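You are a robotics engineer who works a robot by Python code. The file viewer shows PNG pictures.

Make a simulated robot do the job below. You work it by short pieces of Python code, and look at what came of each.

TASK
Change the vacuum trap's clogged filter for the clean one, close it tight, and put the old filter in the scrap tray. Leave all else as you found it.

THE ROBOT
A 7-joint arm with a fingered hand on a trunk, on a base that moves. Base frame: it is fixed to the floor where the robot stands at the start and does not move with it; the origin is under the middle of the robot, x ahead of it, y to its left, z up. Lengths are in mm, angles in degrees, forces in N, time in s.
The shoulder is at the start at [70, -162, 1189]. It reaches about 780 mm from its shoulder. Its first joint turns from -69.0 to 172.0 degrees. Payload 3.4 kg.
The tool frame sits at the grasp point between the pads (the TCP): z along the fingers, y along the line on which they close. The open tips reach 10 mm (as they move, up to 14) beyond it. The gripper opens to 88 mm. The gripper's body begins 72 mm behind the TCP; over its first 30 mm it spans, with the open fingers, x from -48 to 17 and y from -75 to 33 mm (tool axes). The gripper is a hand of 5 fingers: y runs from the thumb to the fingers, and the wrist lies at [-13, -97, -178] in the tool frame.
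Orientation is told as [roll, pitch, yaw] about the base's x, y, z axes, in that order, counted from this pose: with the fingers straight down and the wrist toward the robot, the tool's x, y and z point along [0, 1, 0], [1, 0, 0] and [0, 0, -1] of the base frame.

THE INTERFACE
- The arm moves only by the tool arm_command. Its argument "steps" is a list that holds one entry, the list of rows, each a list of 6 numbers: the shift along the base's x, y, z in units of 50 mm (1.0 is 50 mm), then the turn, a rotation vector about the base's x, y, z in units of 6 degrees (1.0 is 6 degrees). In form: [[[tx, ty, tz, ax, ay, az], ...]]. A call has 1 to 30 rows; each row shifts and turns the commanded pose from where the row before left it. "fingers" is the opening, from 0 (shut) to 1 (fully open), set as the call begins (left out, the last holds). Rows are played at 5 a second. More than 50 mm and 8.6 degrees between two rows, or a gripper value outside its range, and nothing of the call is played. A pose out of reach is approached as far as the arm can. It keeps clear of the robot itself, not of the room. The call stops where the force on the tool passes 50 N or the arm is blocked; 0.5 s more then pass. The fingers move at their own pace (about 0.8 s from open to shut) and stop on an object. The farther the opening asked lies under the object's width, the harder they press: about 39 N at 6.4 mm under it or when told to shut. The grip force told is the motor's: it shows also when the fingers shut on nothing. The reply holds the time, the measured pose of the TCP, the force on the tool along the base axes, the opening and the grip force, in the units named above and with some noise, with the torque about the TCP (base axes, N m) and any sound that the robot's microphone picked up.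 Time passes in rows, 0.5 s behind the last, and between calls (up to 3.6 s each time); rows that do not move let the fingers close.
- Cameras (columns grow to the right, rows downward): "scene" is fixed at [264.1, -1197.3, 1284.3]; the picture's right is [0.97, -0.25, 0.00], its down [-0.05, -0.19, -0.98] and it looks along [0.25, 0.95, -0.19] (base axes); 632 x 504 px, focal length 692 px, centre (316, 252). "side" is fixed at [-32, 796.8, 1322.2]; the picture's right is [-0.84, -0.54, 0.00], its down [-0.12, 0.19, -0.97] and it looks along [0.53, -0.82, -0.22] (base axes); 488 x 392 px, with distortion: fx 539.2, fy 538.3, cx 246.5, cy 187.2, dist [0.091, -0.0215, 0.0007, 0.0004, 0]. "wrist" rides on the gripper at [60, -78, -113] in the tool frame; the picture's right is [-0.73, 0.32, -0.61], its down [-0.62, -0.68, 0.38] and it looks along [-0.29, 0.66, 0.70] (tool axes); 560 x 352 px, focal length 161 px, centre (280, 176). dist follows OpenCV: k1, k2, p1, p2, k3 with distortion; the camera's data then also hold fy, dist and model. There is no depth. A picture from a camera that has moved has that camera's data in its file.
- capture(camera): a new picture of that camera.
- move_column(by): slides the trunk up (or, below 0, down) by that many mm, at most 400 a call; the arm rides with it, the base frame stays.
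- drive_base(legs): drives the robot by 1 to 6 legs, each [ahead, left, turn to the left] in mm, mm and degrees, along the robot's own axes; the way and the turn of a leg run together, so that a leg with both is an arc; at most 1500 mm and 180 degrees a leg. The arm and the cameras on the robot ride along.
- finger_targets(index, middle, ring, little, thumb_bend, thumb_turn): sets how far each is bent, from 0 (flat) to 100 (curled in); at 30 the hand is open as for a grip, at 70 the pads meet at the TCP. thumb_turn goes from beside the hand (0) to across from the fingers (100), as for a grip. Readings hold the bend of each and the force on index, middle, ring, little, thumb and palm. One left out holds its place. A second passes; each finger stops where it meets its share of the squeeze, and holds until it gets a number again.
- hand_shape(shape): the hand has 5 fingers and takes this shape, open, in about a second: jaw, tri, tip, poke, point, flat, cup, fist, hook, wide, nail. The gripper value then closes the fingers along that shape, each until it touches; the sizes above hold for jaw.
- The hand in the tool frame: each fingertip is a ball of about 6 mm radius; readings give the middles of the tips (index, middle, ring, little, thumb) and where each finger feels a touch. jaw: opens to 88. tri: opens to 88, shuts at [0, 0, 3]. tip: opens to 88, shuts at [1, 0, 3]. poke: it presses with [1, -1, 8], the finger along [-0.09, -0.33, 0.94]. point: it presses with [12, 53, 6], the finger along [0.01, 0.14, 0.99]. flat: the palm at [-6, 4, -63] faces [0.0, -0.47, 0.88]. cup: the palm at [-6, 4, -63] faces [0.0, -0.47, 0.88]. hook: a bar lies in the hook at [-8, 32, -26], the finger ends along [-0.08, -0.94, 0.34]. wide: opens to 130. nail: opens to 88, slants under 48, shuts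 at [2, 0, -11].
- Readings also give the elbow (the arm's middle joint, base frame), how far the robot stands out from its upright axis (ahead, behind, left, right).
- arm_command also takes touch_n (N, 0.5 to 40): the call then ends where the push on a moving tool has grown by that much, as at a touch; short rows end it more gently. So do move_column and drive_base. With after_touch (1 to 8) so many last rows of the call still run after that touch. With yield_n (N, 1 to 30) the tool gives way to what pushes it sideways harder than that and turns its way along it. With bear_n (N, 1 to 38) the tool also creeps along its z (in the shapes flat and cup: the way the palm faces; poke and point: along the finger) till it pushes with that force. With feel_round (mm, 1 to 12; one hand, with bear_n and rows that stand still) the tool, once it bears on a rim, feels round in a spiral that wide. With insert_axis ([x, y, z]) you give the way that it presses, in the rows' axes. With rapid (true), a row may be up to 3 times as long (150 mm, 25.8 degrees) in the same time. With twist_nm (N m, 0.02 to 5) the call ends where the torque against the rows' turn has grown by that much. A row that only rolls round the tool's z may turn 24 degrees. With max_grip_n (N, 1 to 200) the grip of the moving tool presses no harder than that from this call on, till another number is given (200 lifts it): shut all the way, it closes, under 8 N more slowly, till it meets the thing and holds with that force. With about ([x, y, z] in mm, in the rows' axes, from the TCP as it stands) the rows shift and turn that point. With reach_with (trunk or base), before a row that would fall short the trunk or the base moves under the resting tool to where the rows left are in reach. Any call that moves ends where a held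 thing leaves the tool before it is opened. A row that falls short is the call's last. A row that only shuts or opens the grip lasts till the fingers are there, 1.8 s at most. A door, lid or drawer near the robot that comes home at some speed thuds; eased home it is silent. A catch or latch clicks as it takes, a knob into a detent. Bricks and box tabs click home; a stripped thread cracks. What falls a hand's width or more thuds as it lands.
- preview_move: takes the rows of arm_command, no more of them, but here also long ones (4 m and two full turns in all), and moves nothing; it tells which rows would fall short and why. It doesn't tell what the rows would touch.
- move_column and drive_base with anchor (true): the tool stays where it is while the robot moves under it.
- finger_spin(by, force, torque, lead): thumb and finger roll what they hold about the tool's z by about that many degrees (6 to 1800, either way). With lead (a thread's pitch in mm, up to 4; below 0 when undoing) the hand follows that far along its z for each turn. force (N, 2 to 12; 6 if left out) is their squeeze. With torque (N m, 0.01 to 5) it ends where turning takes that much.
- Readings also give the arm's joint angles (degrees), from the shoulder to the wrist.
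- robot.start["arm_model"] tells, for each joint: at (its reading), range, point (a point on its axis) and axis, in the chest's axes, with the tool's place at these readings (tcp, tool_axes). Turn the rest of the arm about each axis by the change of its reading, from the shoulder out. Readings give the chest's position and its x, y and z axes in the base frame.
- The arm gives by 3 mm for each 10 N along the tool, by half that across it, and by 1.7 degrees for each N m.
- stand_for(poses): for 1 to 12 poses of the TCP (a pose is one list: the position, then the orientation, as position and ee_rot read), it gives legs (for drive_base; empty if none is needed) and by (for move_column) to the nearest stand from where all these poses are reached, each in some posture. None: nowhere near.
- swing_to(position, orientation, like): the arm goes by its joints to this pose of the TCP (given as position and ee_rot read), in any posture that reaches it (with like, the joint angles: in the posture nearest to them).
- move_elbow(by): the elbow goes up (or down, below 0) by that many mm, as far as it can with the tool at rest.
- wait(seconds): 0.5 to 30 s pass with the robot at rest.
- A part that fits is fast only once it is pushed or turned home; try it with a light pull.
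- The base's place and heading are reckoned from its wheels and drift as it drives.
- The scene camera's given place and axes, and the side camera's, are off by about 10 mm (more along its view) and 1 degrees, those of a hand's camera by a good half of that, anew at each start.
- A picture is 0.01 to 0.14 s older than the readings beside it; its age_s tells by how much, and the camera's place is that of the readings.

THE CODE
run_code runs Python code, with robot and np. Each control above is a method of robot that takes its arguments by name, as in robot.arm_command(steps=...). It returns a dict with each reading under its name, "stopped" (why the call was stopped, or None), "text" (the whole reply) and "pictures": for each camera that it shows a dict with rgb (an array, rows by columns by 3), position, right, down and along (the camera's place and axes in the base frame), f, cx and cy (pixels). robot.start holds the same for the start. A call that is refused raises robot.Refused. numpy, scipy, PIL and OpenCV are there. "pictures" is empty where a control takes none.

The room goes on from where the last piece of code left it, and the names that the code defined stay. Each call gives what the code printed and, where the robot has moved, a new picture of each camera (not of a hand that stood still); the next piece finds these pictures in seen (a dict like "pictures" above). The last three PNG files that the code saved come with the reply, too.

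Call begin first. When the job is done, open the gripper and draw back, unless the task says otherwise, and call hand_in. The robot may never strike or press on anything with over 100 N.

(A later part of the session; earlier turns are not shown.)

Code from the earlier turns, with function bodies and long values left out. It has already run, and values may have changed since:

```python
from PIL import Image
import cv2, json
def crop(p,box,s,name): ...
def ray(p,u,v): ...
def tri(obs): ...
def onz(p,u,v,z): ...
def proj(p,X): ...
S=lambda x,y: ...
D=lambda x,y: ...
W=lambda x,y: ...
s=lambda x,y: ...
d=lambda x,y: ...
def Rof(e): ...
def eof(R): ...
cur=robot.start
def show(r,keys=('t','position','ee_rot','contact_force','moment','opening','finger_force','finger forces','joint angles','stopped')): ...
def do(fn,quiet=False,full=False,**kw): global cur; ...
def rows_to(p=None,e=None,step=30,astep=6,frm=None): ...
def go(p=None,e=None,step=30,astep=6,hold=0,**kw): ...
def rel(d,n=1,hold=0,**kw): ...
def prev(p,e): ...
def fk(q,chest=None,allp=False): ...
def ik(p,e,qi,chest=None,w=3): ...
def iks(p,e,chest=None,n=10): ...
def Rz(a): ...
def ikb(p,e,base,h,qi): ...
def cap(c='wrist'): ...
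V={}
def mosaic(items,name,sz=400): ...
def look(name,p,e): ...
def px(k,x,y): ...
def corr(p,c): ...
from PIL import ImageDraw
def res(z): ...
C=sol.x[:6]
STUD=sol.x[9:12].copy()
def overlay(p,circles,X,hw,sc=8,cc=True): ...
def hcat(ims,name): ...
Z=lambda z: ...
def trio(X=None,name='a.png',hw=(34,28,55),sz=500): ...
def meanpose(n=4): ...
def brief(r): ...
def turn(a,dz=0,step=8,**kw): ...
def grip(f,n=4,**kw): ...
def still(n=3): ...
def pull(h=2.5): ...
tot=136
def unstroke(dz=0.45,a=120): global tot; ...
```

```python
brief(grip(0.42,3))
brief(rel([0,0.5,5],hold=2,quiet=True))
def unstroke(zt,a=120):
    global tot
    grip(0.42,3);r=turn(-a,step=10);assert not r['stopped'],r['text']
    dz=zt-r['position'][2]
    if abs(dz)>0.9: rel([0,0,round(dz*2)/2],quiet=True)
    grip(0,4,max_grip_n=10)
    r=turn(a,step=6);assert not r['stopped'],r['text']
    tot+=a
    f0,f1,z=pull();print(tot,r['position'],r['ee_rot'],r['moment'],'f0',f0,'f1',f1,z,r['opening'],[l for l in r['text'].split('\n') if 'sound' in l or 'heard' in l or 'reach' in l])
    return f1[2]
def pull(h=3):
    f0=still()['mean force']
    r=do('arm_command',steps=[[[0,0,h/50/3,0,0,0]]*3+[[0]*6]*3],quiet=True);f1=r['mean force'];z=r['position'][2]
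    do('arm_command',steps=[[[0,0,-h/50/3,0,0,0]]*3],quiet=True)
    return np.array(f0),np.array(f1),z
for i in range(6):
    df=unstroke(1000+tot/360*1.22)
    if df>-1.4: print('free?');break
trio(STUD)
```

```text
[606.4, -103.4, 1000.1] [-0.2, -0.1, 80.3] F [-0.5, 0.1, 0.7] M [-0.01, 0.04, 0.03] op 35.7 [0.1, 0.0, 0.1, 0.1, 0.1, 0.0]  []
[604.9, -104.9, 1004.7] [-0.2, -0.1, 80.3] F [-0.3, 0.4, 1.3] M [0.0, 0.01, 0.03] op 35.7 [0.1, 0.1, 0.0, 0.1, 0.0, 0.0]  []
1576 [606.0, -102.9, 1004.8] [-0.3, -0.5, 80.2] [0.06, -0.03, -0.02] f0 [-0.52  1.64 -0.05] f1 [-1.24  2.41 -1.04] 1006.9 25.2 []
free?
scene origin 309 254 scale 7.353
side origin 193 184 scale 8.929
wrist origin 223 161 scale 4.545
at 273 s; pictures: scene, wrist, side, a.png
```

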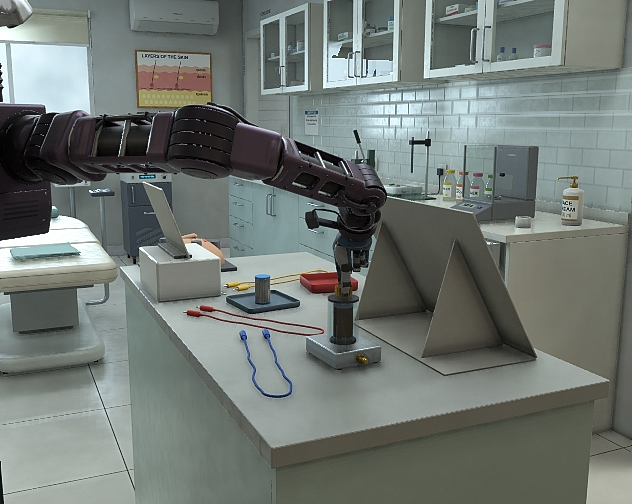

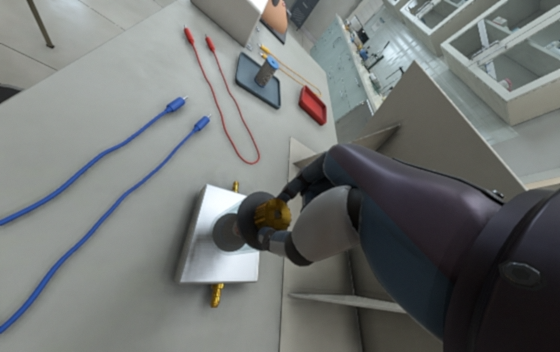

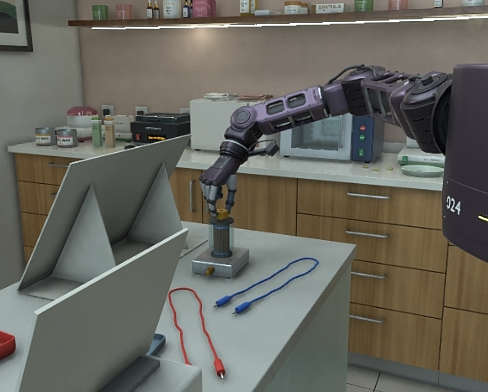

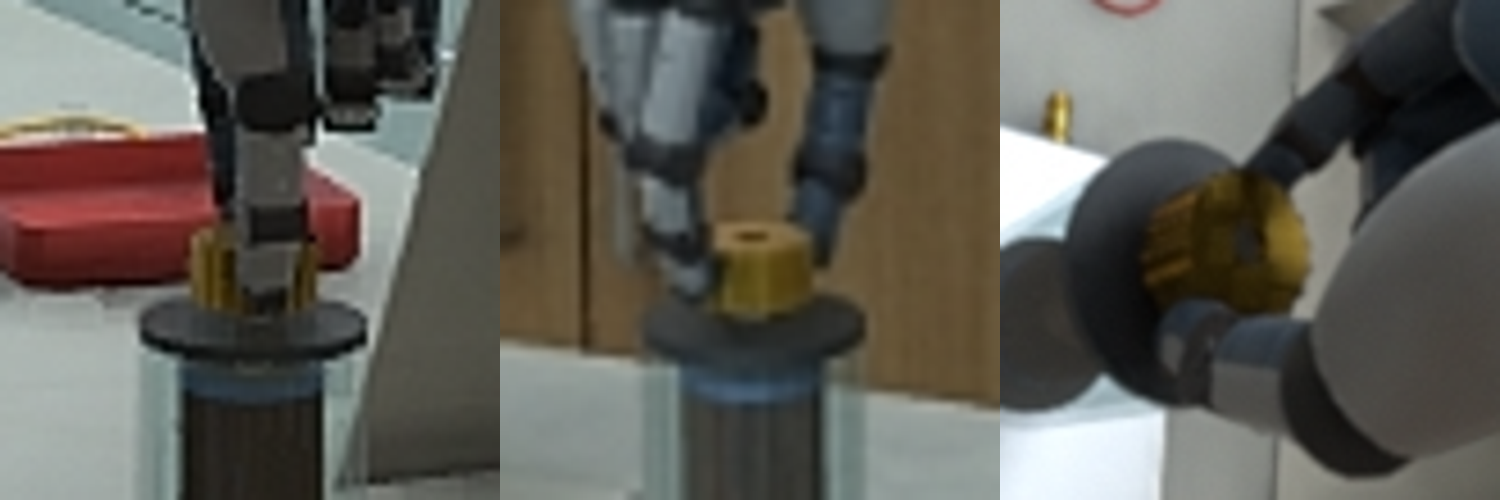

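```python
for i in range(4):
    r=rel([0,0,6],n=3,hold=3,touch_n=4,quiet=True);brief(r);print(r.get('mean force'))
    if r['stopped']: break
trio(STUD+Z(10))
```

```text
[606.7, -104.0, 1010.3] [-0.2, -0.6, 80.2] F [0.0, 0.5, -0.8] M [-0.02, -0.02, 0.01] op 22.7 [9.4, 0.0, 0.0, 0.1, 8.9, 0.0]  []
[-0.63, 0.67, -0.96]
[606.7, -103.5, 1016.3] [-0.2, -0.6, 80.2] F [-0.5, 1.2, -1.0] M [0.02, -0.01, 0.01] op 22.8 [9.8, 0.0, 0.0, 0.1, 8.5, 0.0]  []
[-0.07, 1.03, -1.05]
[606.0, -104.3, 1022.1] [-0.2, -0.6, 80.2] F [0.3, -1.1, -0.1] M [0.0, -0.01, 0.01] op 23.5 [9.1, 0.0, 0.1, 0.0, 9.1, 0.0]  []
[-0.64, -0.12, -0.43]
[607.8, -103.0, 1027.2] [-0.2, -0.6, 80.2] F [-0.7, 0.1, -0.2] M [0.01, 0.01, 0.02] op 22.7 [9.1, 0.0, 0.1, 0.0, 9.0, 0.1]  []
[-0.01, -0.07, -0.8]
scene origin 309 248 scale 7.353
side origin 193 180 scale 8.929
wrist origin 213 164 scale 4.545
at 278 s; pictures: scene, wrist, side, a.png
```

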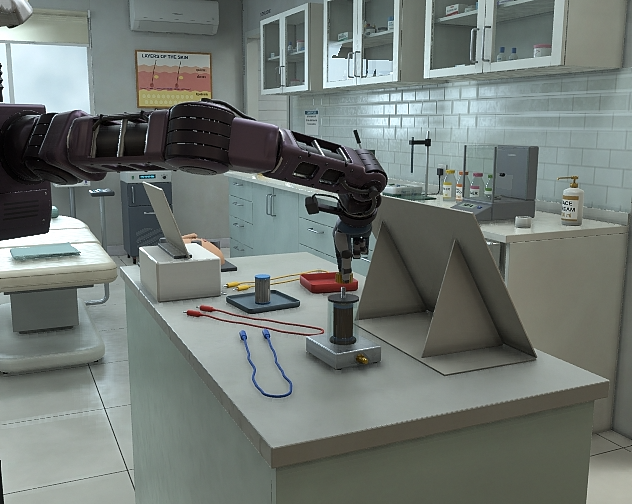

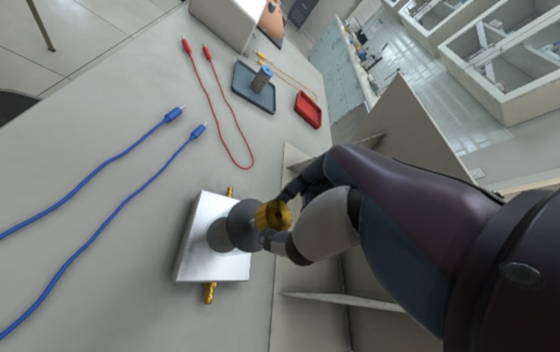

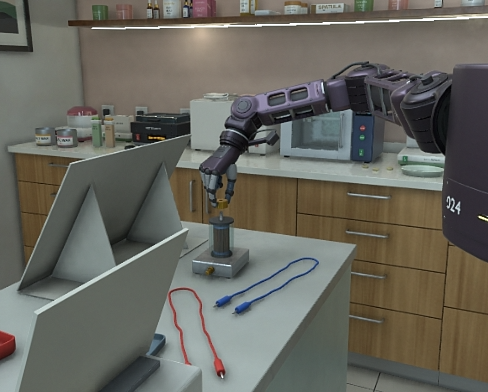

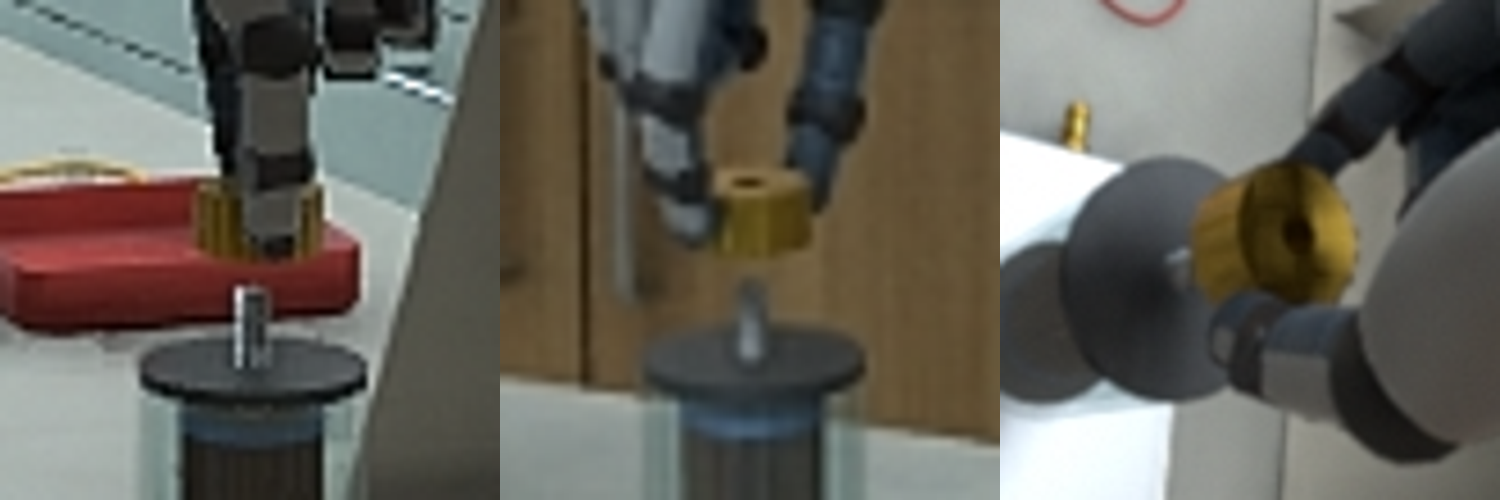

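```python
def topmap(p,z=879,xr=(350,850),yr=(-400,500),sc=1.0):
    p=corr(p,C)
    xs=np.arange(xr[1],xr[0],-1/sc);ys=np.arange(yr[1],yr[0],-1/sc)
    X,Y=np.meshgrid(xs,ys,indexing='ij');r=np.stack([X,Y,np.full_like(X,z)],-1)-p['position']
    dd=r@p['along'];u=p['cx']+p['f']*(r@p['right'])/dd-.5;v=p['cy']+p['f']*(r@p['down'])/dd-.5
    u[dd<=0]=-10
    im=Image.fromarray(cv2.remap(p['rgb'],u.astype('f4'),v.astype('f4'),cv2.INTER_CUBIC));dr=ImageDraw.Draw(im)
    for x in range(int(np.ceil(xr[0]/100)*100),xr[1],100):
        for y in range(int(np.ceil(yr[0]/100)*100),yr[1],100):
            a,b=(yr[1]-y)*sc,(xr[1]-x)*sc;dr.ellipse((a-2,b-2,a+2,b+2),fill='magenta');dr.text((a+3,b),f'{x},{y}',fill='black')
    return im
topmap(V['a0'],sc=1.3).save('a.png');topmap(V['b0'],sc=1.3).save('b.png')
```

```text
at 278 s; pictures: a.png, b.png
```

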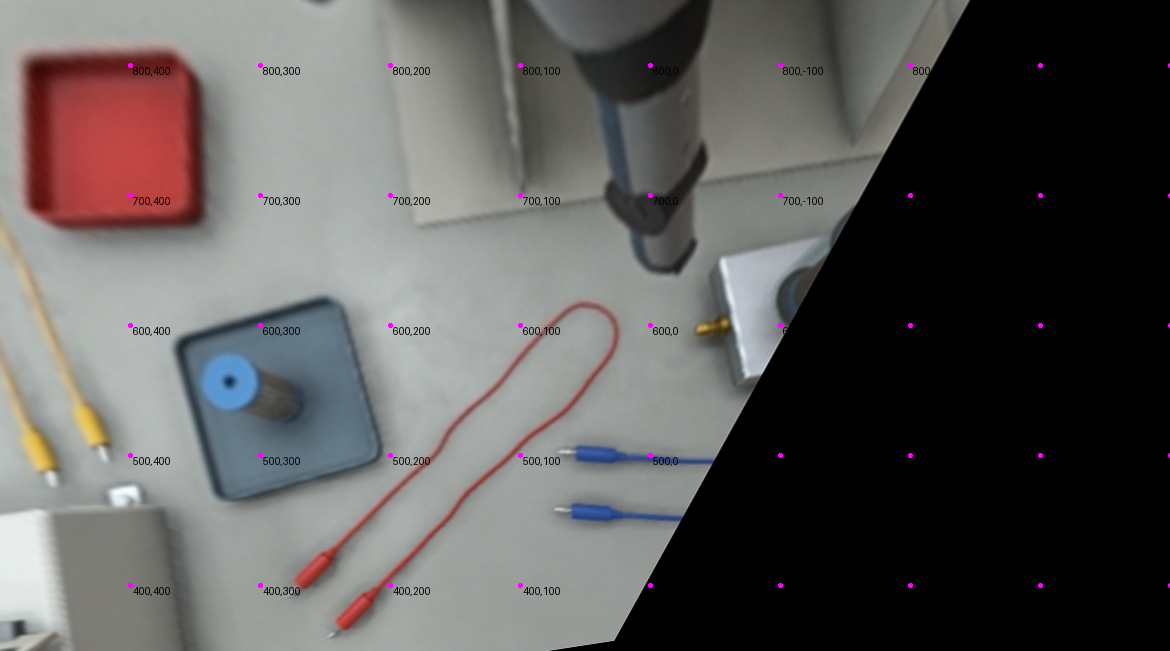

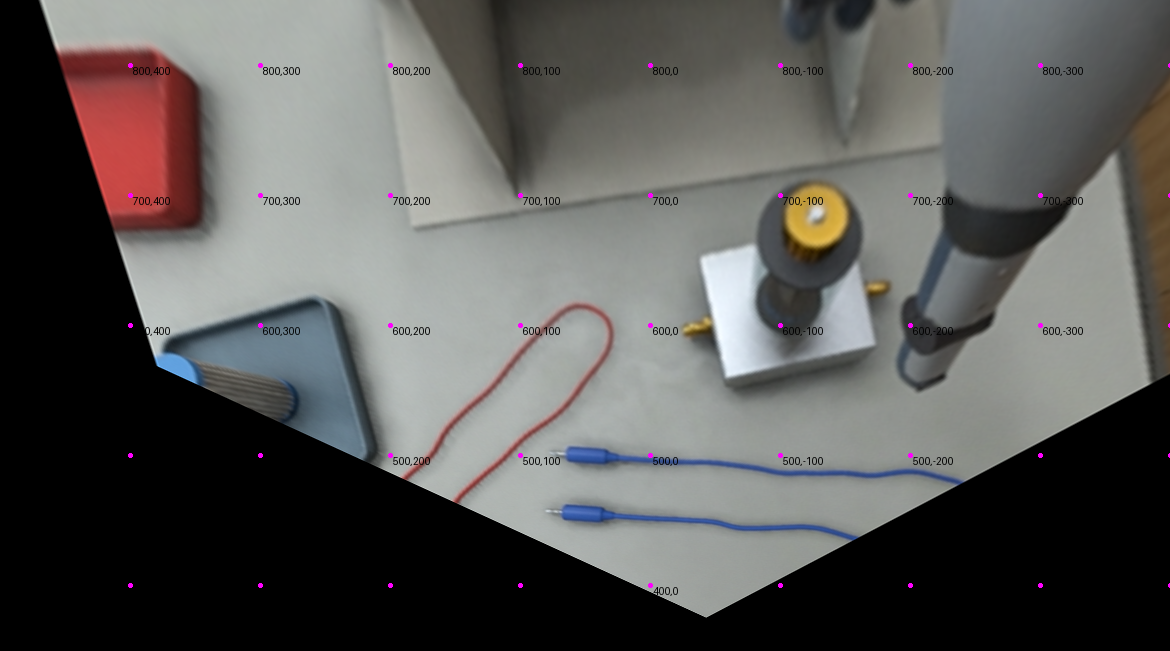

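```python
go([607,-103,1045],None,quiet=True)
prev([590,-250,1045],[0,0,10])
go([590,-250,1045],[0,0,10],step=20)
prev([590,-250,890],[0,0,10])
go([590,-250,910],[0,0,10],step=20,touch_n=4)
r=rel([0,0,-28],n=14,touch_n=1.5);print(still()['mean force'],cur['position'])
trio()
```

```text
every row is in reach
fingertips at the last pose, as now bent (base frame): [[608.0, -248.0, 1043.0], [591.0, -259.0, 1095.0], [591.0, -273.0, 1101.0], [592.0, -283.0, 1105.0], [573.0, -256.0, 1044.0]]
t: 281.8 | position: [591.5, -252.2, 1044.6] | ee_rot: [0.0, 0.4, 10.4] | contact_force: [0.1, -0.5, -0.4] | moment: [0.0, 0.02, 0.0] | opening: 22.6 | finger_force: 10.0 | finger forces: [9.1, 0.0, 0.0, 0.1, 8.9, 0.0] | joint angles: [36.1, 125.1, -80.8, 95.0, 130.4, -17.0, -12.9] | stopped: None
every row is in reach
fingertips at the last pose, as now bent (base frame): [[607.0, -247.0, 887.0], [589.0, -257.0, 940.0], [589.0, -271.0, 946.0], [590.0, -281.0, 950.0], [571.0, -253.0, 889.0]]
t: 288.4 | position: [587.7, -250.6, 911.5] | ee_rot: [-0.1, 0.0, 10.0] | contact_force: [-0.2, 0.2, -1.4] | moment: [0.01, 0.04, 0.0] | opening: 24.3 | finger_force: 9.2 | finger forces: [9.2, 0.0, 0.0, 0.0, 9.2, 0.1] | joint angles: [44.3, 109.0, -101.1, 88.8, 127.1, -0.4, -13.3] | stopped: None
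t: 291.3 | position: [590.5, -250.3, 893.0] | ee_rot: [-0.1, -0.1, 10.0] | contact_force: [0.6, 0.8, -0.2] | moment: [-0.02, 0.03, -0.02] | opening: 24.5 | finger_force: 9.9 | finger forces: [9.2, 0.1, 0.1, 0.0, 9.3, 0.1] | joint angles: [50.3, 106.2, -107.4, 86.1, 126.3, 0.3, -13.5] | stopped: stopped in row 12: the force on the tool changed by as much as was asked; the commanded pose now lies on the row's line, as far along as the tool got
[-0.27, -0.44, 0.37] [590.6, -250.2, 893.0]
scene origin 327 346 scale 7.353
side origin 235 215 scale 8.929
wrist origin 226 159 scale 4.545
at 292 s; pictures: scene, wrist, side, a.png
```

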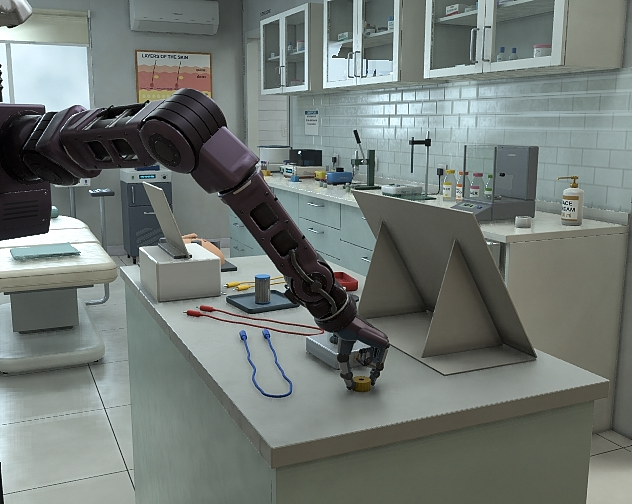

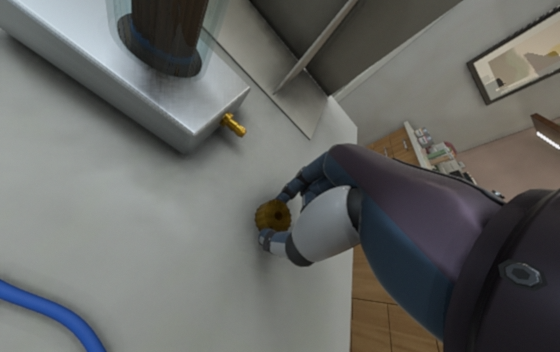

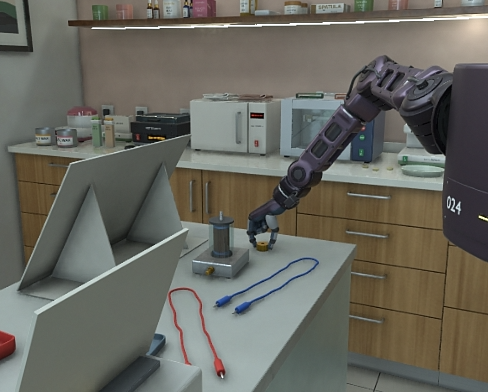

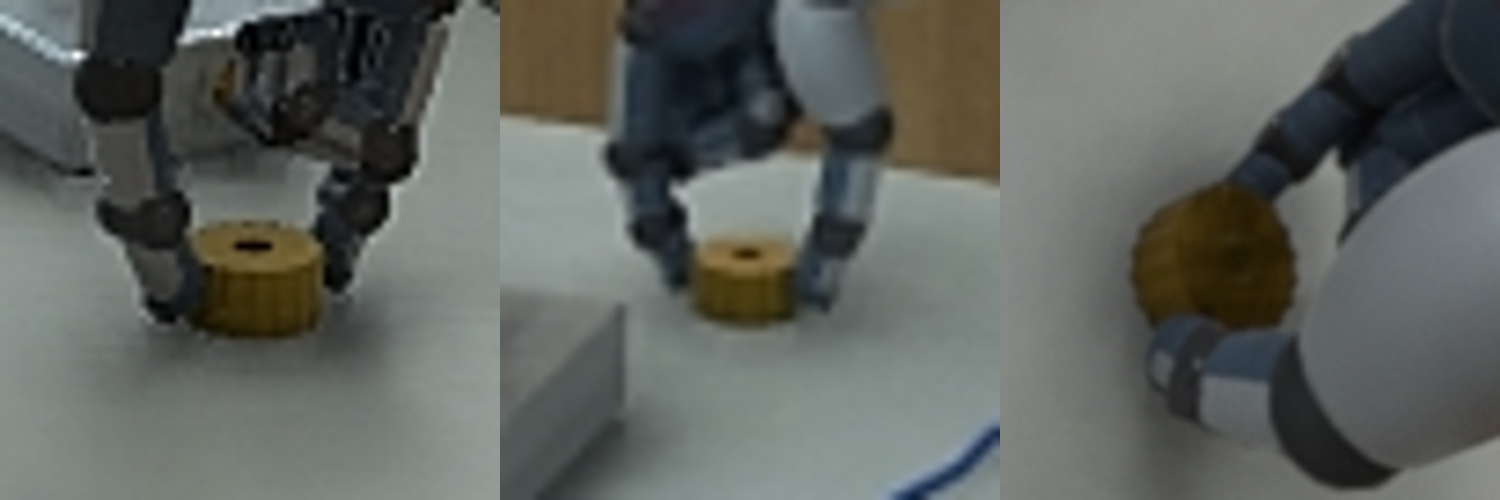

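```python
NUT=np.array([590.5,-250.3,893.0]);NUTE=[0,0,10]
brief(grip(0.48,4))
go([590,-250,930],None,step=12,quiet=True);V['n0']=cap()
go([590,-250,1045],[0,0,12],step=25,quiet=True)
AXIS=np.array([607.0,-103.5])
go([AXIS[0],AXIS[1],1045],[0,0,15],hold=1)
r=do('hand_shape',shape='tri',quiet=True)
go([AXIS[0],AXIS[1],1010],[0,0,15],step=12,hold=2,fingers=0.86,touch_n=3)
V['c0']=cap()
trio(STUD-Z(10),hw=(45,36,65))
```

```text
[590.7, -250.1, 893.0] [0.0, -0.1, 10.0] F [0.4, -0.2, -0.4] M [0.03, -0.03, 0.01] op 41.7 [0.0, 0.1, 0.0, 0.1, 0.1, 0.1]  []
t: 298.6 | position: [608.2, -103.2, 1046.0] | ee_rot: [0.2, 0.1, 15.2] | contact_force: [-0.2, 0.6, -0.2] | moment: [-0.03, 0.02, 0.0] | opening: 41.7 | finger_force: 0.1 | finger forces: [0.1, 0.0, 0.0, 0.0, 0.0, 0.0] | joint angles: [-9.7, 133.9, -50.7, 109.2, 127.1, 4.7, 14.7] | stopped: None
t: 301.5 | position: [608.0, -104.1, 1009.5] | ee_rot: [-0.1, -0.3, 14.8] | contact_force: [0.2, 0.5, 0.5] | moment: [0.0, -0.05, 0.02] | opening: 75.6 | finger_force: 0.1 | finger forces: [0.0, 0.1, 0.1, 0.1, 0.1, 0.0] | joint angles: [-18.5, 131.6, -49.0, 108.7, 134.5, 12.5, 8.8] | stopped: None
scene origin 298 249 scale 5.556
side origin 185 181 scale 6.944
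wrist origin 200 154 scale 3.846
at 302 s; pictures: scene, wrist, side, a.png
```

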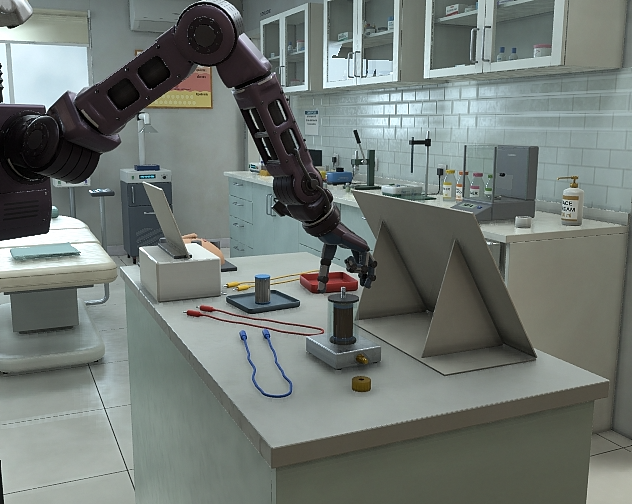

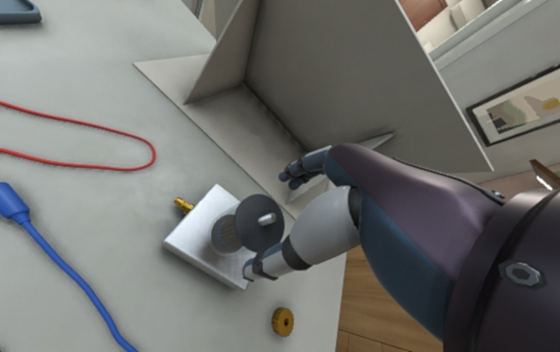

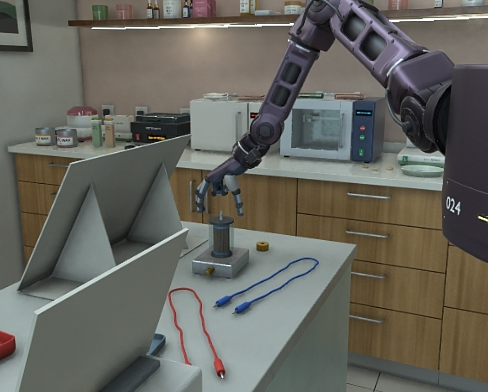

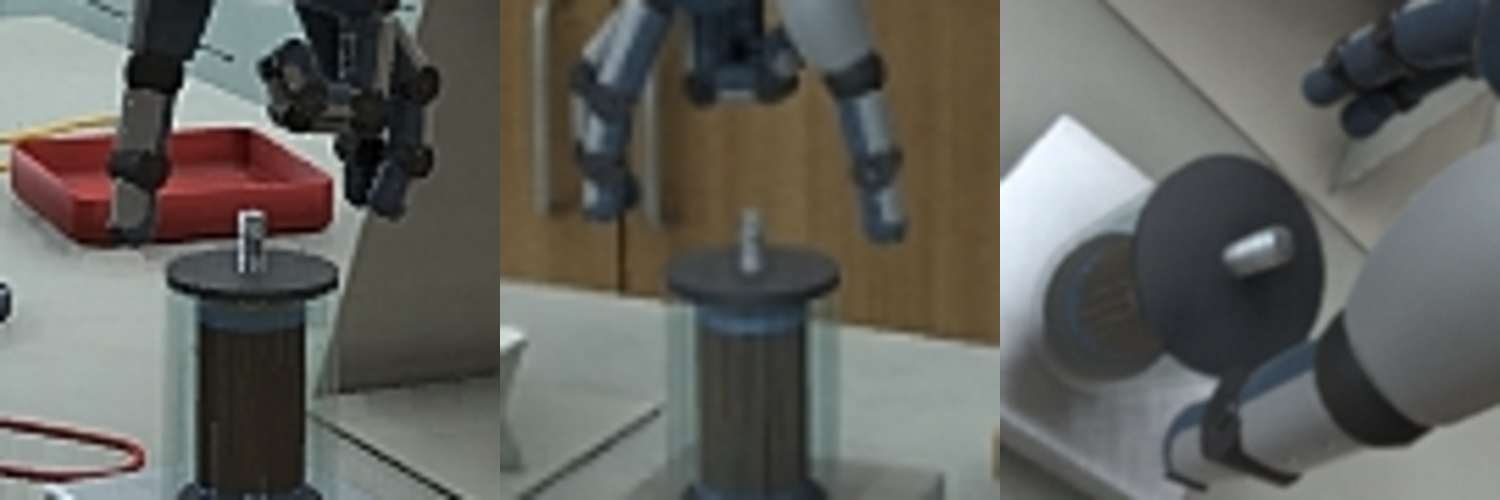

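```python
print(cur['elbow'])
go([AXIS[0],AXIS[1],1050],None,quiet=True)
r=do('move_elbow',by=-220,full=True)
```

```text
[381.4, -145.1, 1412.9]
t: 302.9
position: [606.4, -104.0, 1049.6]
ee_rot: [-0.1, -0.3, 14.8]
contact_force: [-0.1, 0.0, -0.4]
moment: [-0.01, -0.01, 0.02]
opening: 75.6
finger_force: 0.0
shape: tri
bend: [36.0, 36.0, 95.0, 96.0, 35.0, 98.0]
finger forces: [0.0, 0.1, 0.1, 0.0, 0.0, 0.0]
fingertips: [[7.0, 43.5, 3.0], [-7.3, 43.5, 3.0], [-20.8, -5.5, -46.2], [-30.2, -7.3, -52.0], [0.9, -43.3, 2.8]]
joint angles: [-9.8, 134.7, -51.0, 109.9, 131.9, 5.4, 10.5]
elbow: [358.4, -157.1, 1438.5]
out of reach, approached as far as the arm can: row 1
trunk travel left (down, up): [-728.0, 212.0]
robot x, y, heading: [-5.5, 48.1, 43.5]
stands out: [396.0, 261.0, 261.0, 586.0]
chest position: [-3.8, 45.5, 1241.7]
chest axes: [[0.7257, 0.688, 0.0], [-0.688, 0.7257, 0.0025], [0.0017, -0.0018, 1.0]]
stops so far: 2
at 303 s; pictures: scene, wrist, side
```

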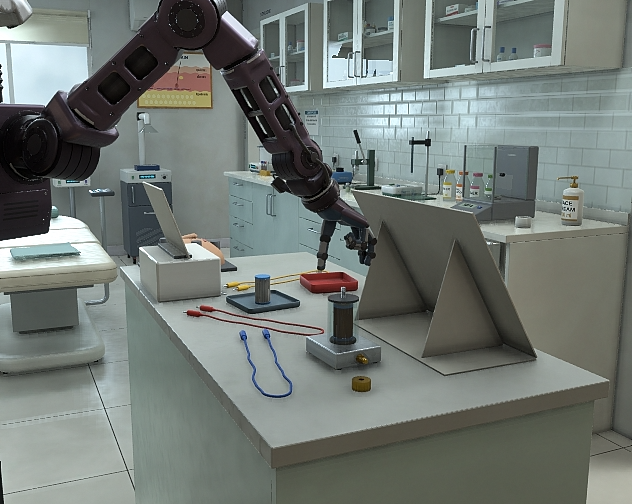

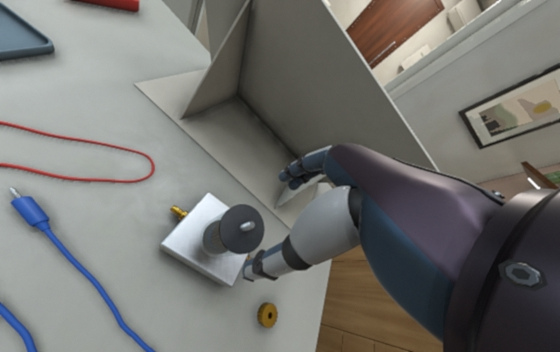

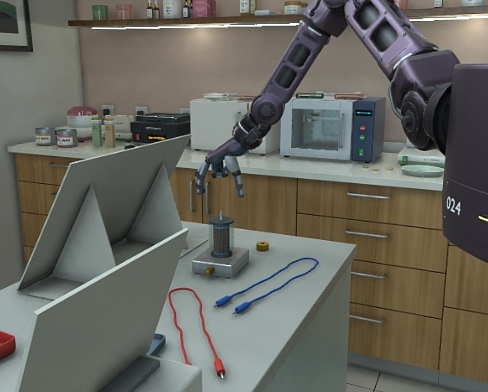

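```python
def fkb(q,allp=False):
    A=np.array(cur['chest axes']).T;c=np.array(cur['chest position'])
    x,R,pts=fk(q,[0,0,0],True)
    return (A@x+c,A@R,pts@A.T+c)
def ikc(p,e,qi,w=3):
    A=np.array(cur['chest axes']).T;c=np.array(cur['chest position'])
    return ik(A.T@(np.array(p,float)-c),eof(A.T@Rof(e)),np.array(qi,float),[0,0,0],w)
qa=np.array(cur['joint angles'])
for p in ([560,-100,1090],[530,-120,1100]):
    q1,er,m=ikc(p,[0,0,15],qa,0.05);q2,er2,m2=ikc(p,[0,0,15],[80,115,-78,118,74,-60,37],0.3);print(p,q1,er,q2,er2)
    for t in np.linspace(0,1,6): print('  ',fkb(q1+(q2-q1)*t)[0])
```

```text
[560, -100, 1090] [ -2.25 144.25 -56.78 120.57 118.37   6.01  24.5 ] 4.704053675349968e-05 [ 58.4  120.51 -68.12 120.56  75.8  -46.83  42.53] 0.0032510307626477156
   [ 560.   -100.   1089.99]
   [ 545.33 -106.41 1087.81]
   [ 536.78 -109.26 1083.63]
   [ 536.14 -108.79 1080.33]
   [ 544.12 -105.45 1081.25]
   [ 560.   -100.   1089.99]
[530, -120, 1100] [ 24.95 138.87 -63.04 125.19  81.04 -14.84  49.53] 0.0001599256048620907 [ 64.51 127.13 -71.72 125.19  78.65 -47.94  38.36] 0.004401036156564403
   [ 530.   -120.   1099.99]
   [ 529.7  -125.39 1099.78]
   [ 529.34 -127.79 1098.96]
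   [ 529.2  -127.43 1098.27]
   [ 529.4  -124.67 1098.41]
   [ 530.   -120.   1099.99]
at 303 s; pictures: none, as the robot has not moved
```

```python
go([560,-100,1095],[0,0,15])
try:
    r=do('swing_to',position=[560,-100,1095],orientation=[0,0,15],like=[72,118,-74,120,75,-55,38])
except robot.Refused as e: print(e)
go([AXIS[0],AXIS[1],1045],[0,0,15],hold=1)
print(cur['elbow'])
```

```text
t: 304.2 | position: [561.7, -99.4, 1094.4] | ee_rot: [0.2, 0.1, 14.7] | contact_force: [-0.3, 0.9, -0.5] | moment: [0.01, 0.01, 0.0] | opening: 75.6 | finger_force: 0.2 | finger forces: [0.0, 0.0, 0.1, 0.0, 0.0, 0.1] | joint angles: [0.1, 144.2, -56.0, 120.9, 131.0, 3.5, 11.8] | stopped: None
t: 306.7 | position: [560.8, -99.6, 1095.5] | ee_rot: [0.1, -0.1, 14.9] | contact_force: [-0.2, 1.1, -0.1] | moment: [0.0, 0.0, 0.01] | opening: 75.6 | finger_force: 0.1 | finger forces: [0.0, 0.1, 0.1, 0.0, 0.0, 0.0] | joint angles: [69.5, 118.6, -72.4, 121.2, 74.6, -54.3, 40.8] | stopped: None
t: 307.9 | position: [605.8, -102.8, 1046.0] | ee_rot: [0.1, -0.1, 14.9] | contact_force: [-0.7, -0.1, -0.5] | moment: [-0.03, 0.02, 0.0] | opening: 75.6 | finger_force: 0.0 | finger forces: [0.0, 0.1, 0.0, 0.0, 0.0, 0.0] | joint angles: [67.1, 111.1, -78.0, 109.8, 71.8, -46.9, 38.6] | stopped: None
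[308.2, -290.2, 1274.5]
at 308 s; pictures: scene, wrist, side
```

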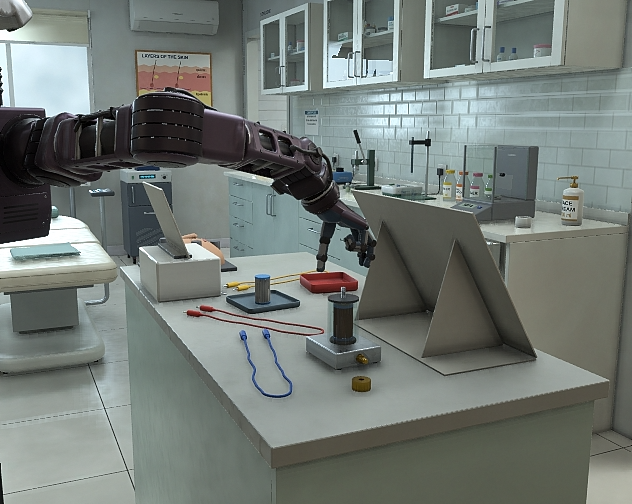

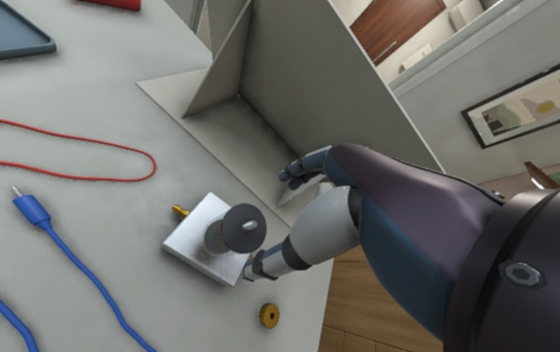

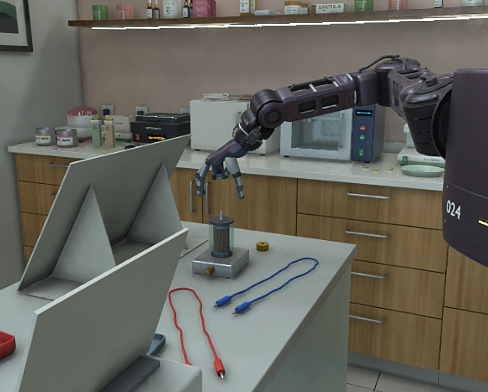

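```python
go([AXIS[0],AXIS[1],977],[0,0,15],step=10,hold=2,touch_n=3)
r=grip(0,8,max_grip_n=8);brief(r);print(r['fingertips'],r.get('touch'),r['mean force'])
trio(STUD-Z(30),hw=(45,36,65))
```

```text
t: 311.3 | position: [608.7, -105.1, 975.5] | ee_rot: [-0.2, 0.2, 15.0] | contact_force: [-1.0, -0.6, 0.4] | moment: [0.0, -0.01, 0.01] | opening: 75.6 | finger_force: 0.1 | finger forces: [0.0, 0.0, 0.0, 0.0, 0.1, 0.0] | joint angles: [64.0, 106.9, -88.6, 106.9, 60.6, -35.8, 48.2] | stopped: None
[608.8, -105.2, 975.5] [-0.2, 0.1, 15.0] F [0.2, 0.4, 0.1] M [0.0, -0.03, -0.01] op 47.1 [4.3, 3.3, 0.1, 0.0, 6.9, 0.0]  []
[[7.2, 26.8, 3.4], [-7.0, 26.4, 2.7], [-20.8, -3.8, -55.0], [-31.1, -4.9, -59.0], [0.2, -33.1, 2.9]] [[6.1, 22.8, 2.4], [-5.6, 23.6, 2.8], None, None, [0.9, -28.9, 3.4]] [0.29, -0.09, -0.08]
scene origin 298 260 scale 5.556
side origin 185 190 scale 6.944
wrist origin 209 150 scale 3.846
at 315 s; pictures: scene, wrist, side, a.png
```

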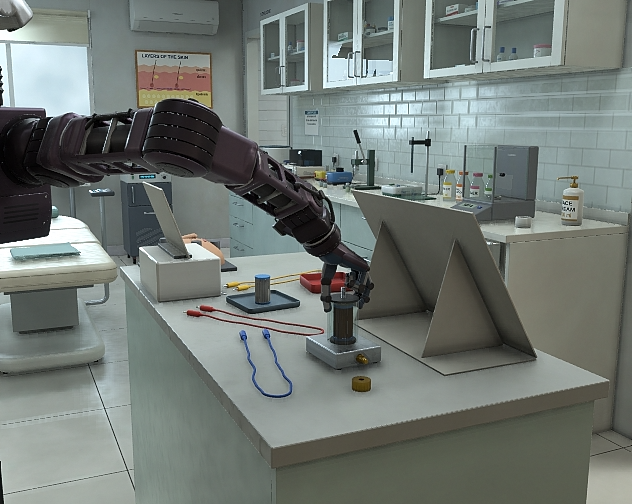

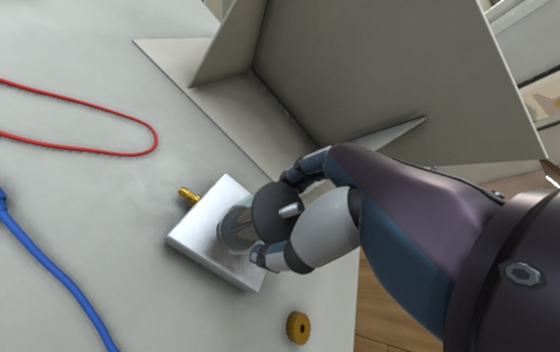

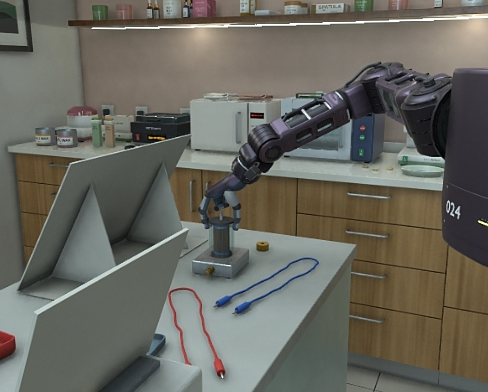

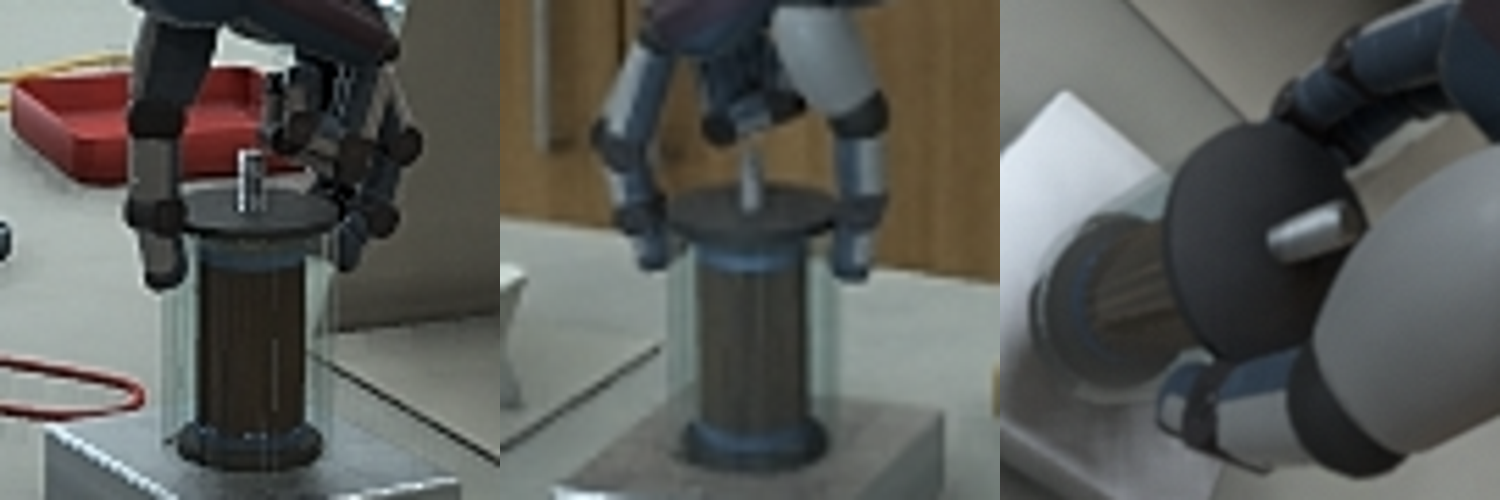

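```python
brief(rel([-2,0.5,0],hold=2,quiet=True))
r=grip(0,4,max_grip_n=12);brief(r);print(r['fingertips'],r.get('touch'),r['mean force'])
BOWL_T=np.array(r['position']);V['bowl_seated']=cap();V['bowl_seated_scene']=cap('scene');V['bowl_seated_side']=cap('side')
for dz in (5,8,12):
    r=rel([0,0,dz],n=4,hold=3,touch_n=5,quiet=True);brief(r);print(r.get('mean force'))
    if r['stopped']: break
trio(STUD-Z(30),hw=(45,36,65))
```

```text
[607.7, -105.3, 976.4] [-0.2, 0.1, 14.9] F [3.6, -0.4, 0.7] M [0.02, -0.04, 0.0] op 46.8 [4.8, 4.5, 0.0, 0.0, 6.1, 0.1]  []
[607.7, -105.4, 976.6] [-0.2, 0.1, 14.9] F [2.8, 0.4, 1.6] M [0.0, -0.04, -0.03] op 46.7 [6.4, 6.2, 0.1, 0.0, 9.4, 0.1]  []
[[7.3, 28.1, 3.7], [-8.2, 27.7, 3.0], [-20.8, -3.8, -55.0], [-31.1, -4.9, -59.0], [0.3, -32.8, 3.2]] [[6.5, 24.1, 3.2], [-6.4, 24.2, 3.3], None, None, [0.7, -28.0, 3.1]] [3.04, -0.18, 0.99]
[607.5, -104.1, 979.0] [-0.3, 0.2, 14.9] F [4.4, -0.7, -1.8] M [0.0, -0.08, 0.0] op 46.8 [6.9, 6.8, 0.0, 0.1, 9.3, 0.0]  []
[4.49, -0.88, -2.01]
[607.2, -103.2, 988.0] [-0.3, 0.3, 14.9] F [3.2, 0.6, -2.4] M [0.0, 0.0, -0.01] op 46.1 [6.5, 5.9, 0.0, 0.0, 9.5, 0.1]  []
[2.81, -0.27, -1.41]
[606.1, -104.2, 1000.6] [-0.3, 0.3, 14.9] F [0.7, 0.2, -2.3] M [0.01, -0.04, -0.02] op 47.0 [5.6, 5.2, 0.0, 0.0, 10.4, 0.1]  []
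[-0.07, 0.09, -0.47]
scene origin 298 260 scale 5.556
side origin 185 190 scale 6.944
wrist origin 197 155 scale 3.846
at 321 s; pictures: scene, wrist, side, a.png
```

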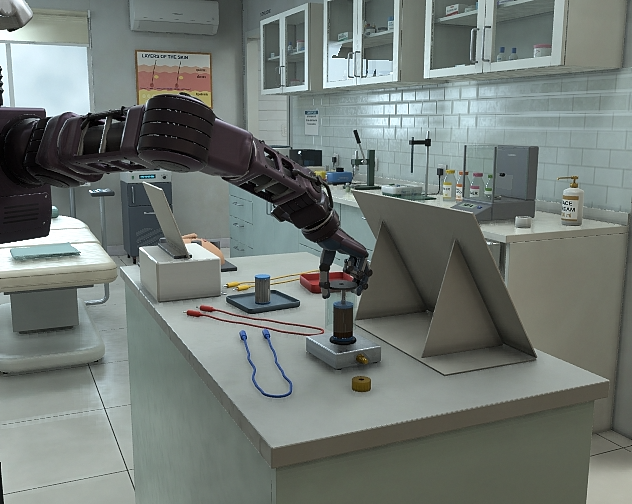

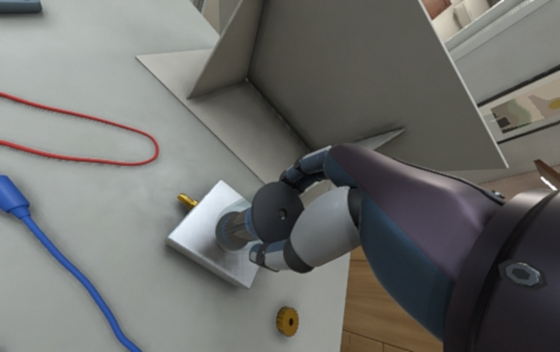

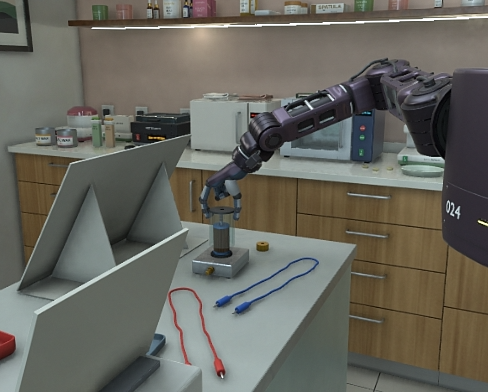

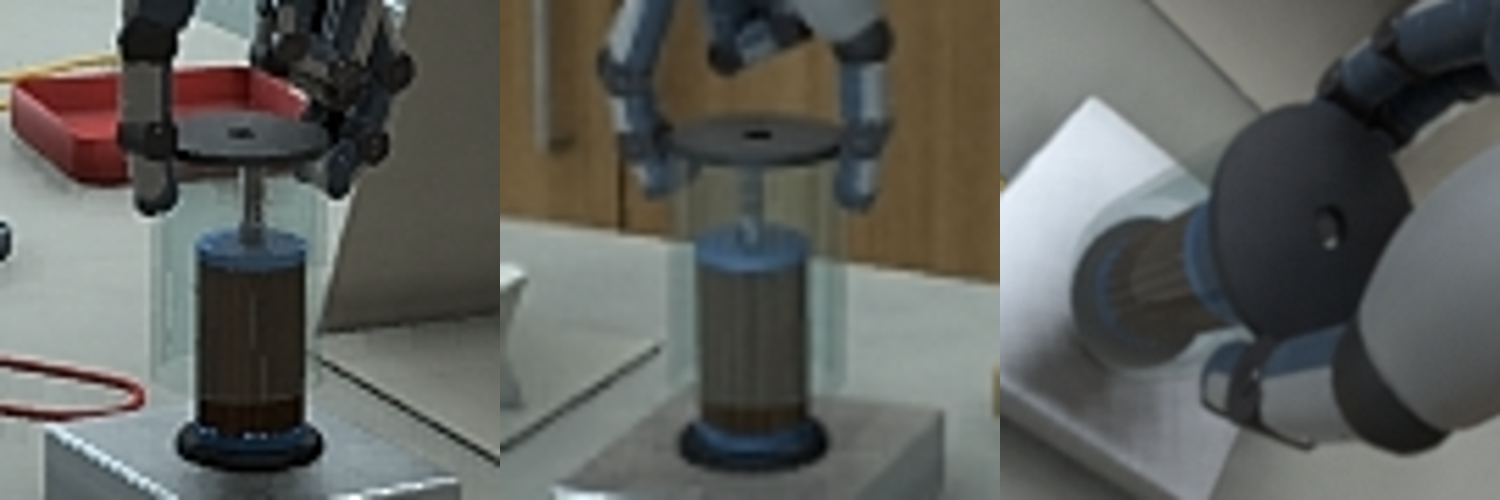

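```python
brief(rel([3,0,0],hold=1,quiet=True))
r=rel([0,0,95],n=19,hold=3,touch_n=3);print(r.get('mean force'))
trio(STUD+Z(30),hw=(50,40,75))
```

```text
[608.9, -103.4, 1000.3] [-0.3, 0.3, 15.0] F [0.2, 0.8, -0.2] M [0.02, 0.03, 0.07] op 47.0 [5.8, 5.1, 0.1, 0.1, 10.5, 0.0]  []
t: 326.2 | position: [608.6, -104.4, 1095.6] | ee_rot: [-0.3, 0.2, 14.9] | contact_force: [-0.4, 0.5, -1.2] | moment: [0.0, 0.0, 0.03] | opening: 47.2 | finger_force: 11.8 | finger forces: [5.6, 5.5, 0.0, 0.1, 10.7, 0.0] | joint angles: [66.1, 111.8, -66.9, 108.6, 78.9, -55.9, 33.2] | stopped: None
[0.11, 0.37, -0.17]
scene origin 293 221 scale 5.0
side origin 181 159 scale 6.25
wrist origin 167 153 scale 3.333
at 326 s; pictures: scene, wrist, side, a.png
```

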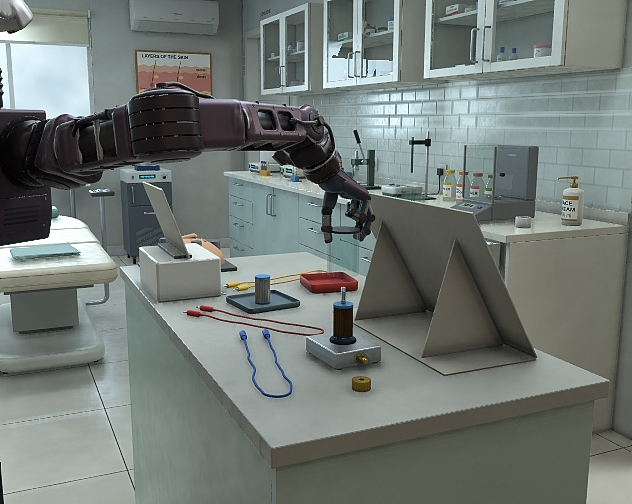

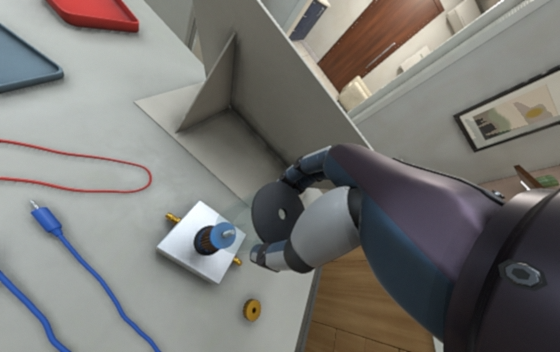

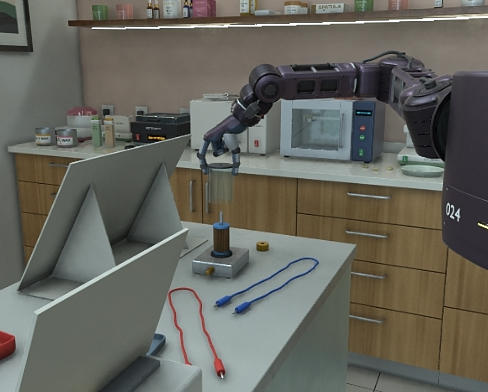

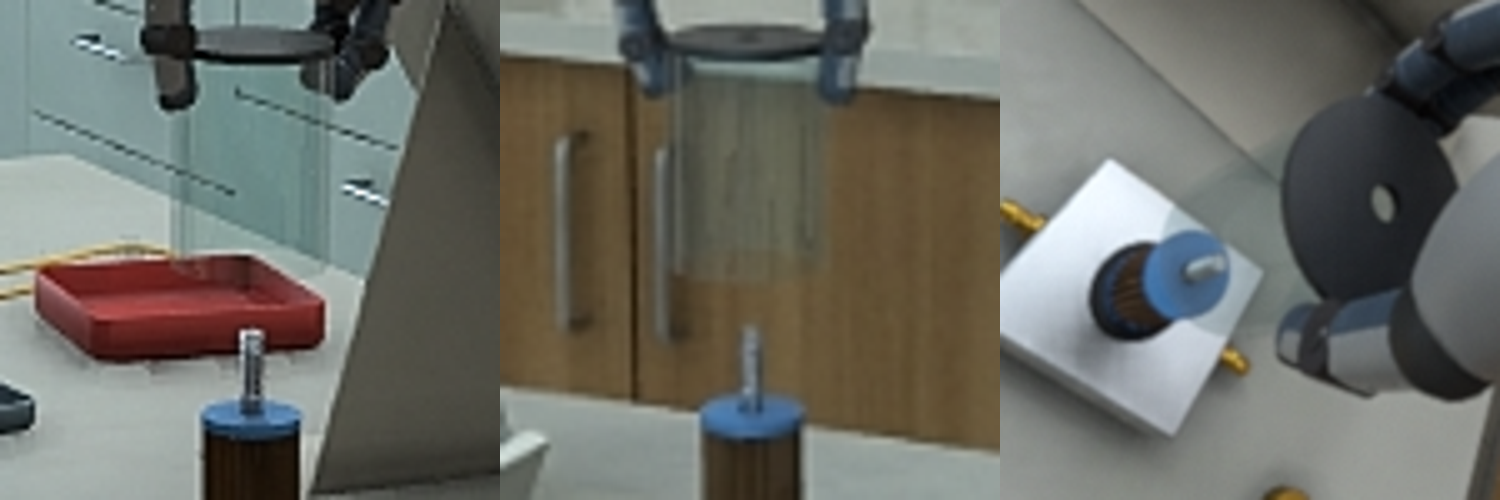

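```python
prev([598,165,1090],[0,0,35])
go([598,165,1090],[0,0,35],step=20)
go([600,165,965],[0,0,35],step=15,touch_n=3)
r=rel([0,0,-28],n=14,touch_n=1.5);print(still()['mean force'],cur['position'])
trio(np.array(cur['position'])-Z(25),hw=(45,36,65))
```

```text
every row is in reach
fingertips at the last pose, as now bent (base frame): [[616.0, 187.0, 1087.0], [624.0, 174.0, 1086.0], [607.0, 146.0, 1144.0], [612.0, 137.0, 1148.0], [571.0, 146.0, 1086.0]]
t: 330.2 | position: [597.0, 164.6, 1089.3] | ee_rot: [0.3, 0.1, 35.1] | contact_force: [-0.5, -0.4, 0.2] | moment: [0.0, 0.0, 0.0] | opening: 46.7 | finger_force: 11.7 | finger forces: [5.7, 5.4, 0.0, 0.0, 10.6, 0.1] | joint angles: [68.1, 70.5, -57.4, 107.0, 61.9, -75.6, 42.7] | stopped: None
t: 335.5 | position: [600.0, 164.8, 965.2] | ee_rot: [0.0, -0.1, 35.0] | contact_force: [-0.3, -0.1, -0.2] | moment: [0.01, 0.02, 0.02] | opening: 46.7 | finger_force: 12.3 | finger forces: [5.9, 6.3, 0.0, 0.0, 11.1, 0.0] | joint angles: [52.7, 68.8, -62.3, 103.2, 48.6, -58.7, 48.9] | stopped: None
t: 338.5 | position: [600.7, 164.0, 946.3] | ee_rot: [0.0, -0.2, 35.2] | contact_force: [-0.4, -0.8, -0.1] | moment: [-0.02, 0.05, -0.02] | opening: 46.1 | finger_force: 12.2 | finger forces: [5.6, 5.0, 0.0, 0.1, 10.8, 0.0] | joint angles: [50.5, 67.9, -62.8, 101.7, 46.6, -56.3, 49.7] | stopped: stopped in row 12: the force on the tool changed by as much as was asked; the commanded pose now lies on the row's line, as far along as the tool got
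[-0.07, -0.13, 0.13] [600.7, 164.0, 946.3]
scene origin 257 251 scale 5.556
side origin 100 258 scale 6.944
wrist origin 199 155 scale 3.846
at 339 s; pictures: scene, wrist, side, a.png
```

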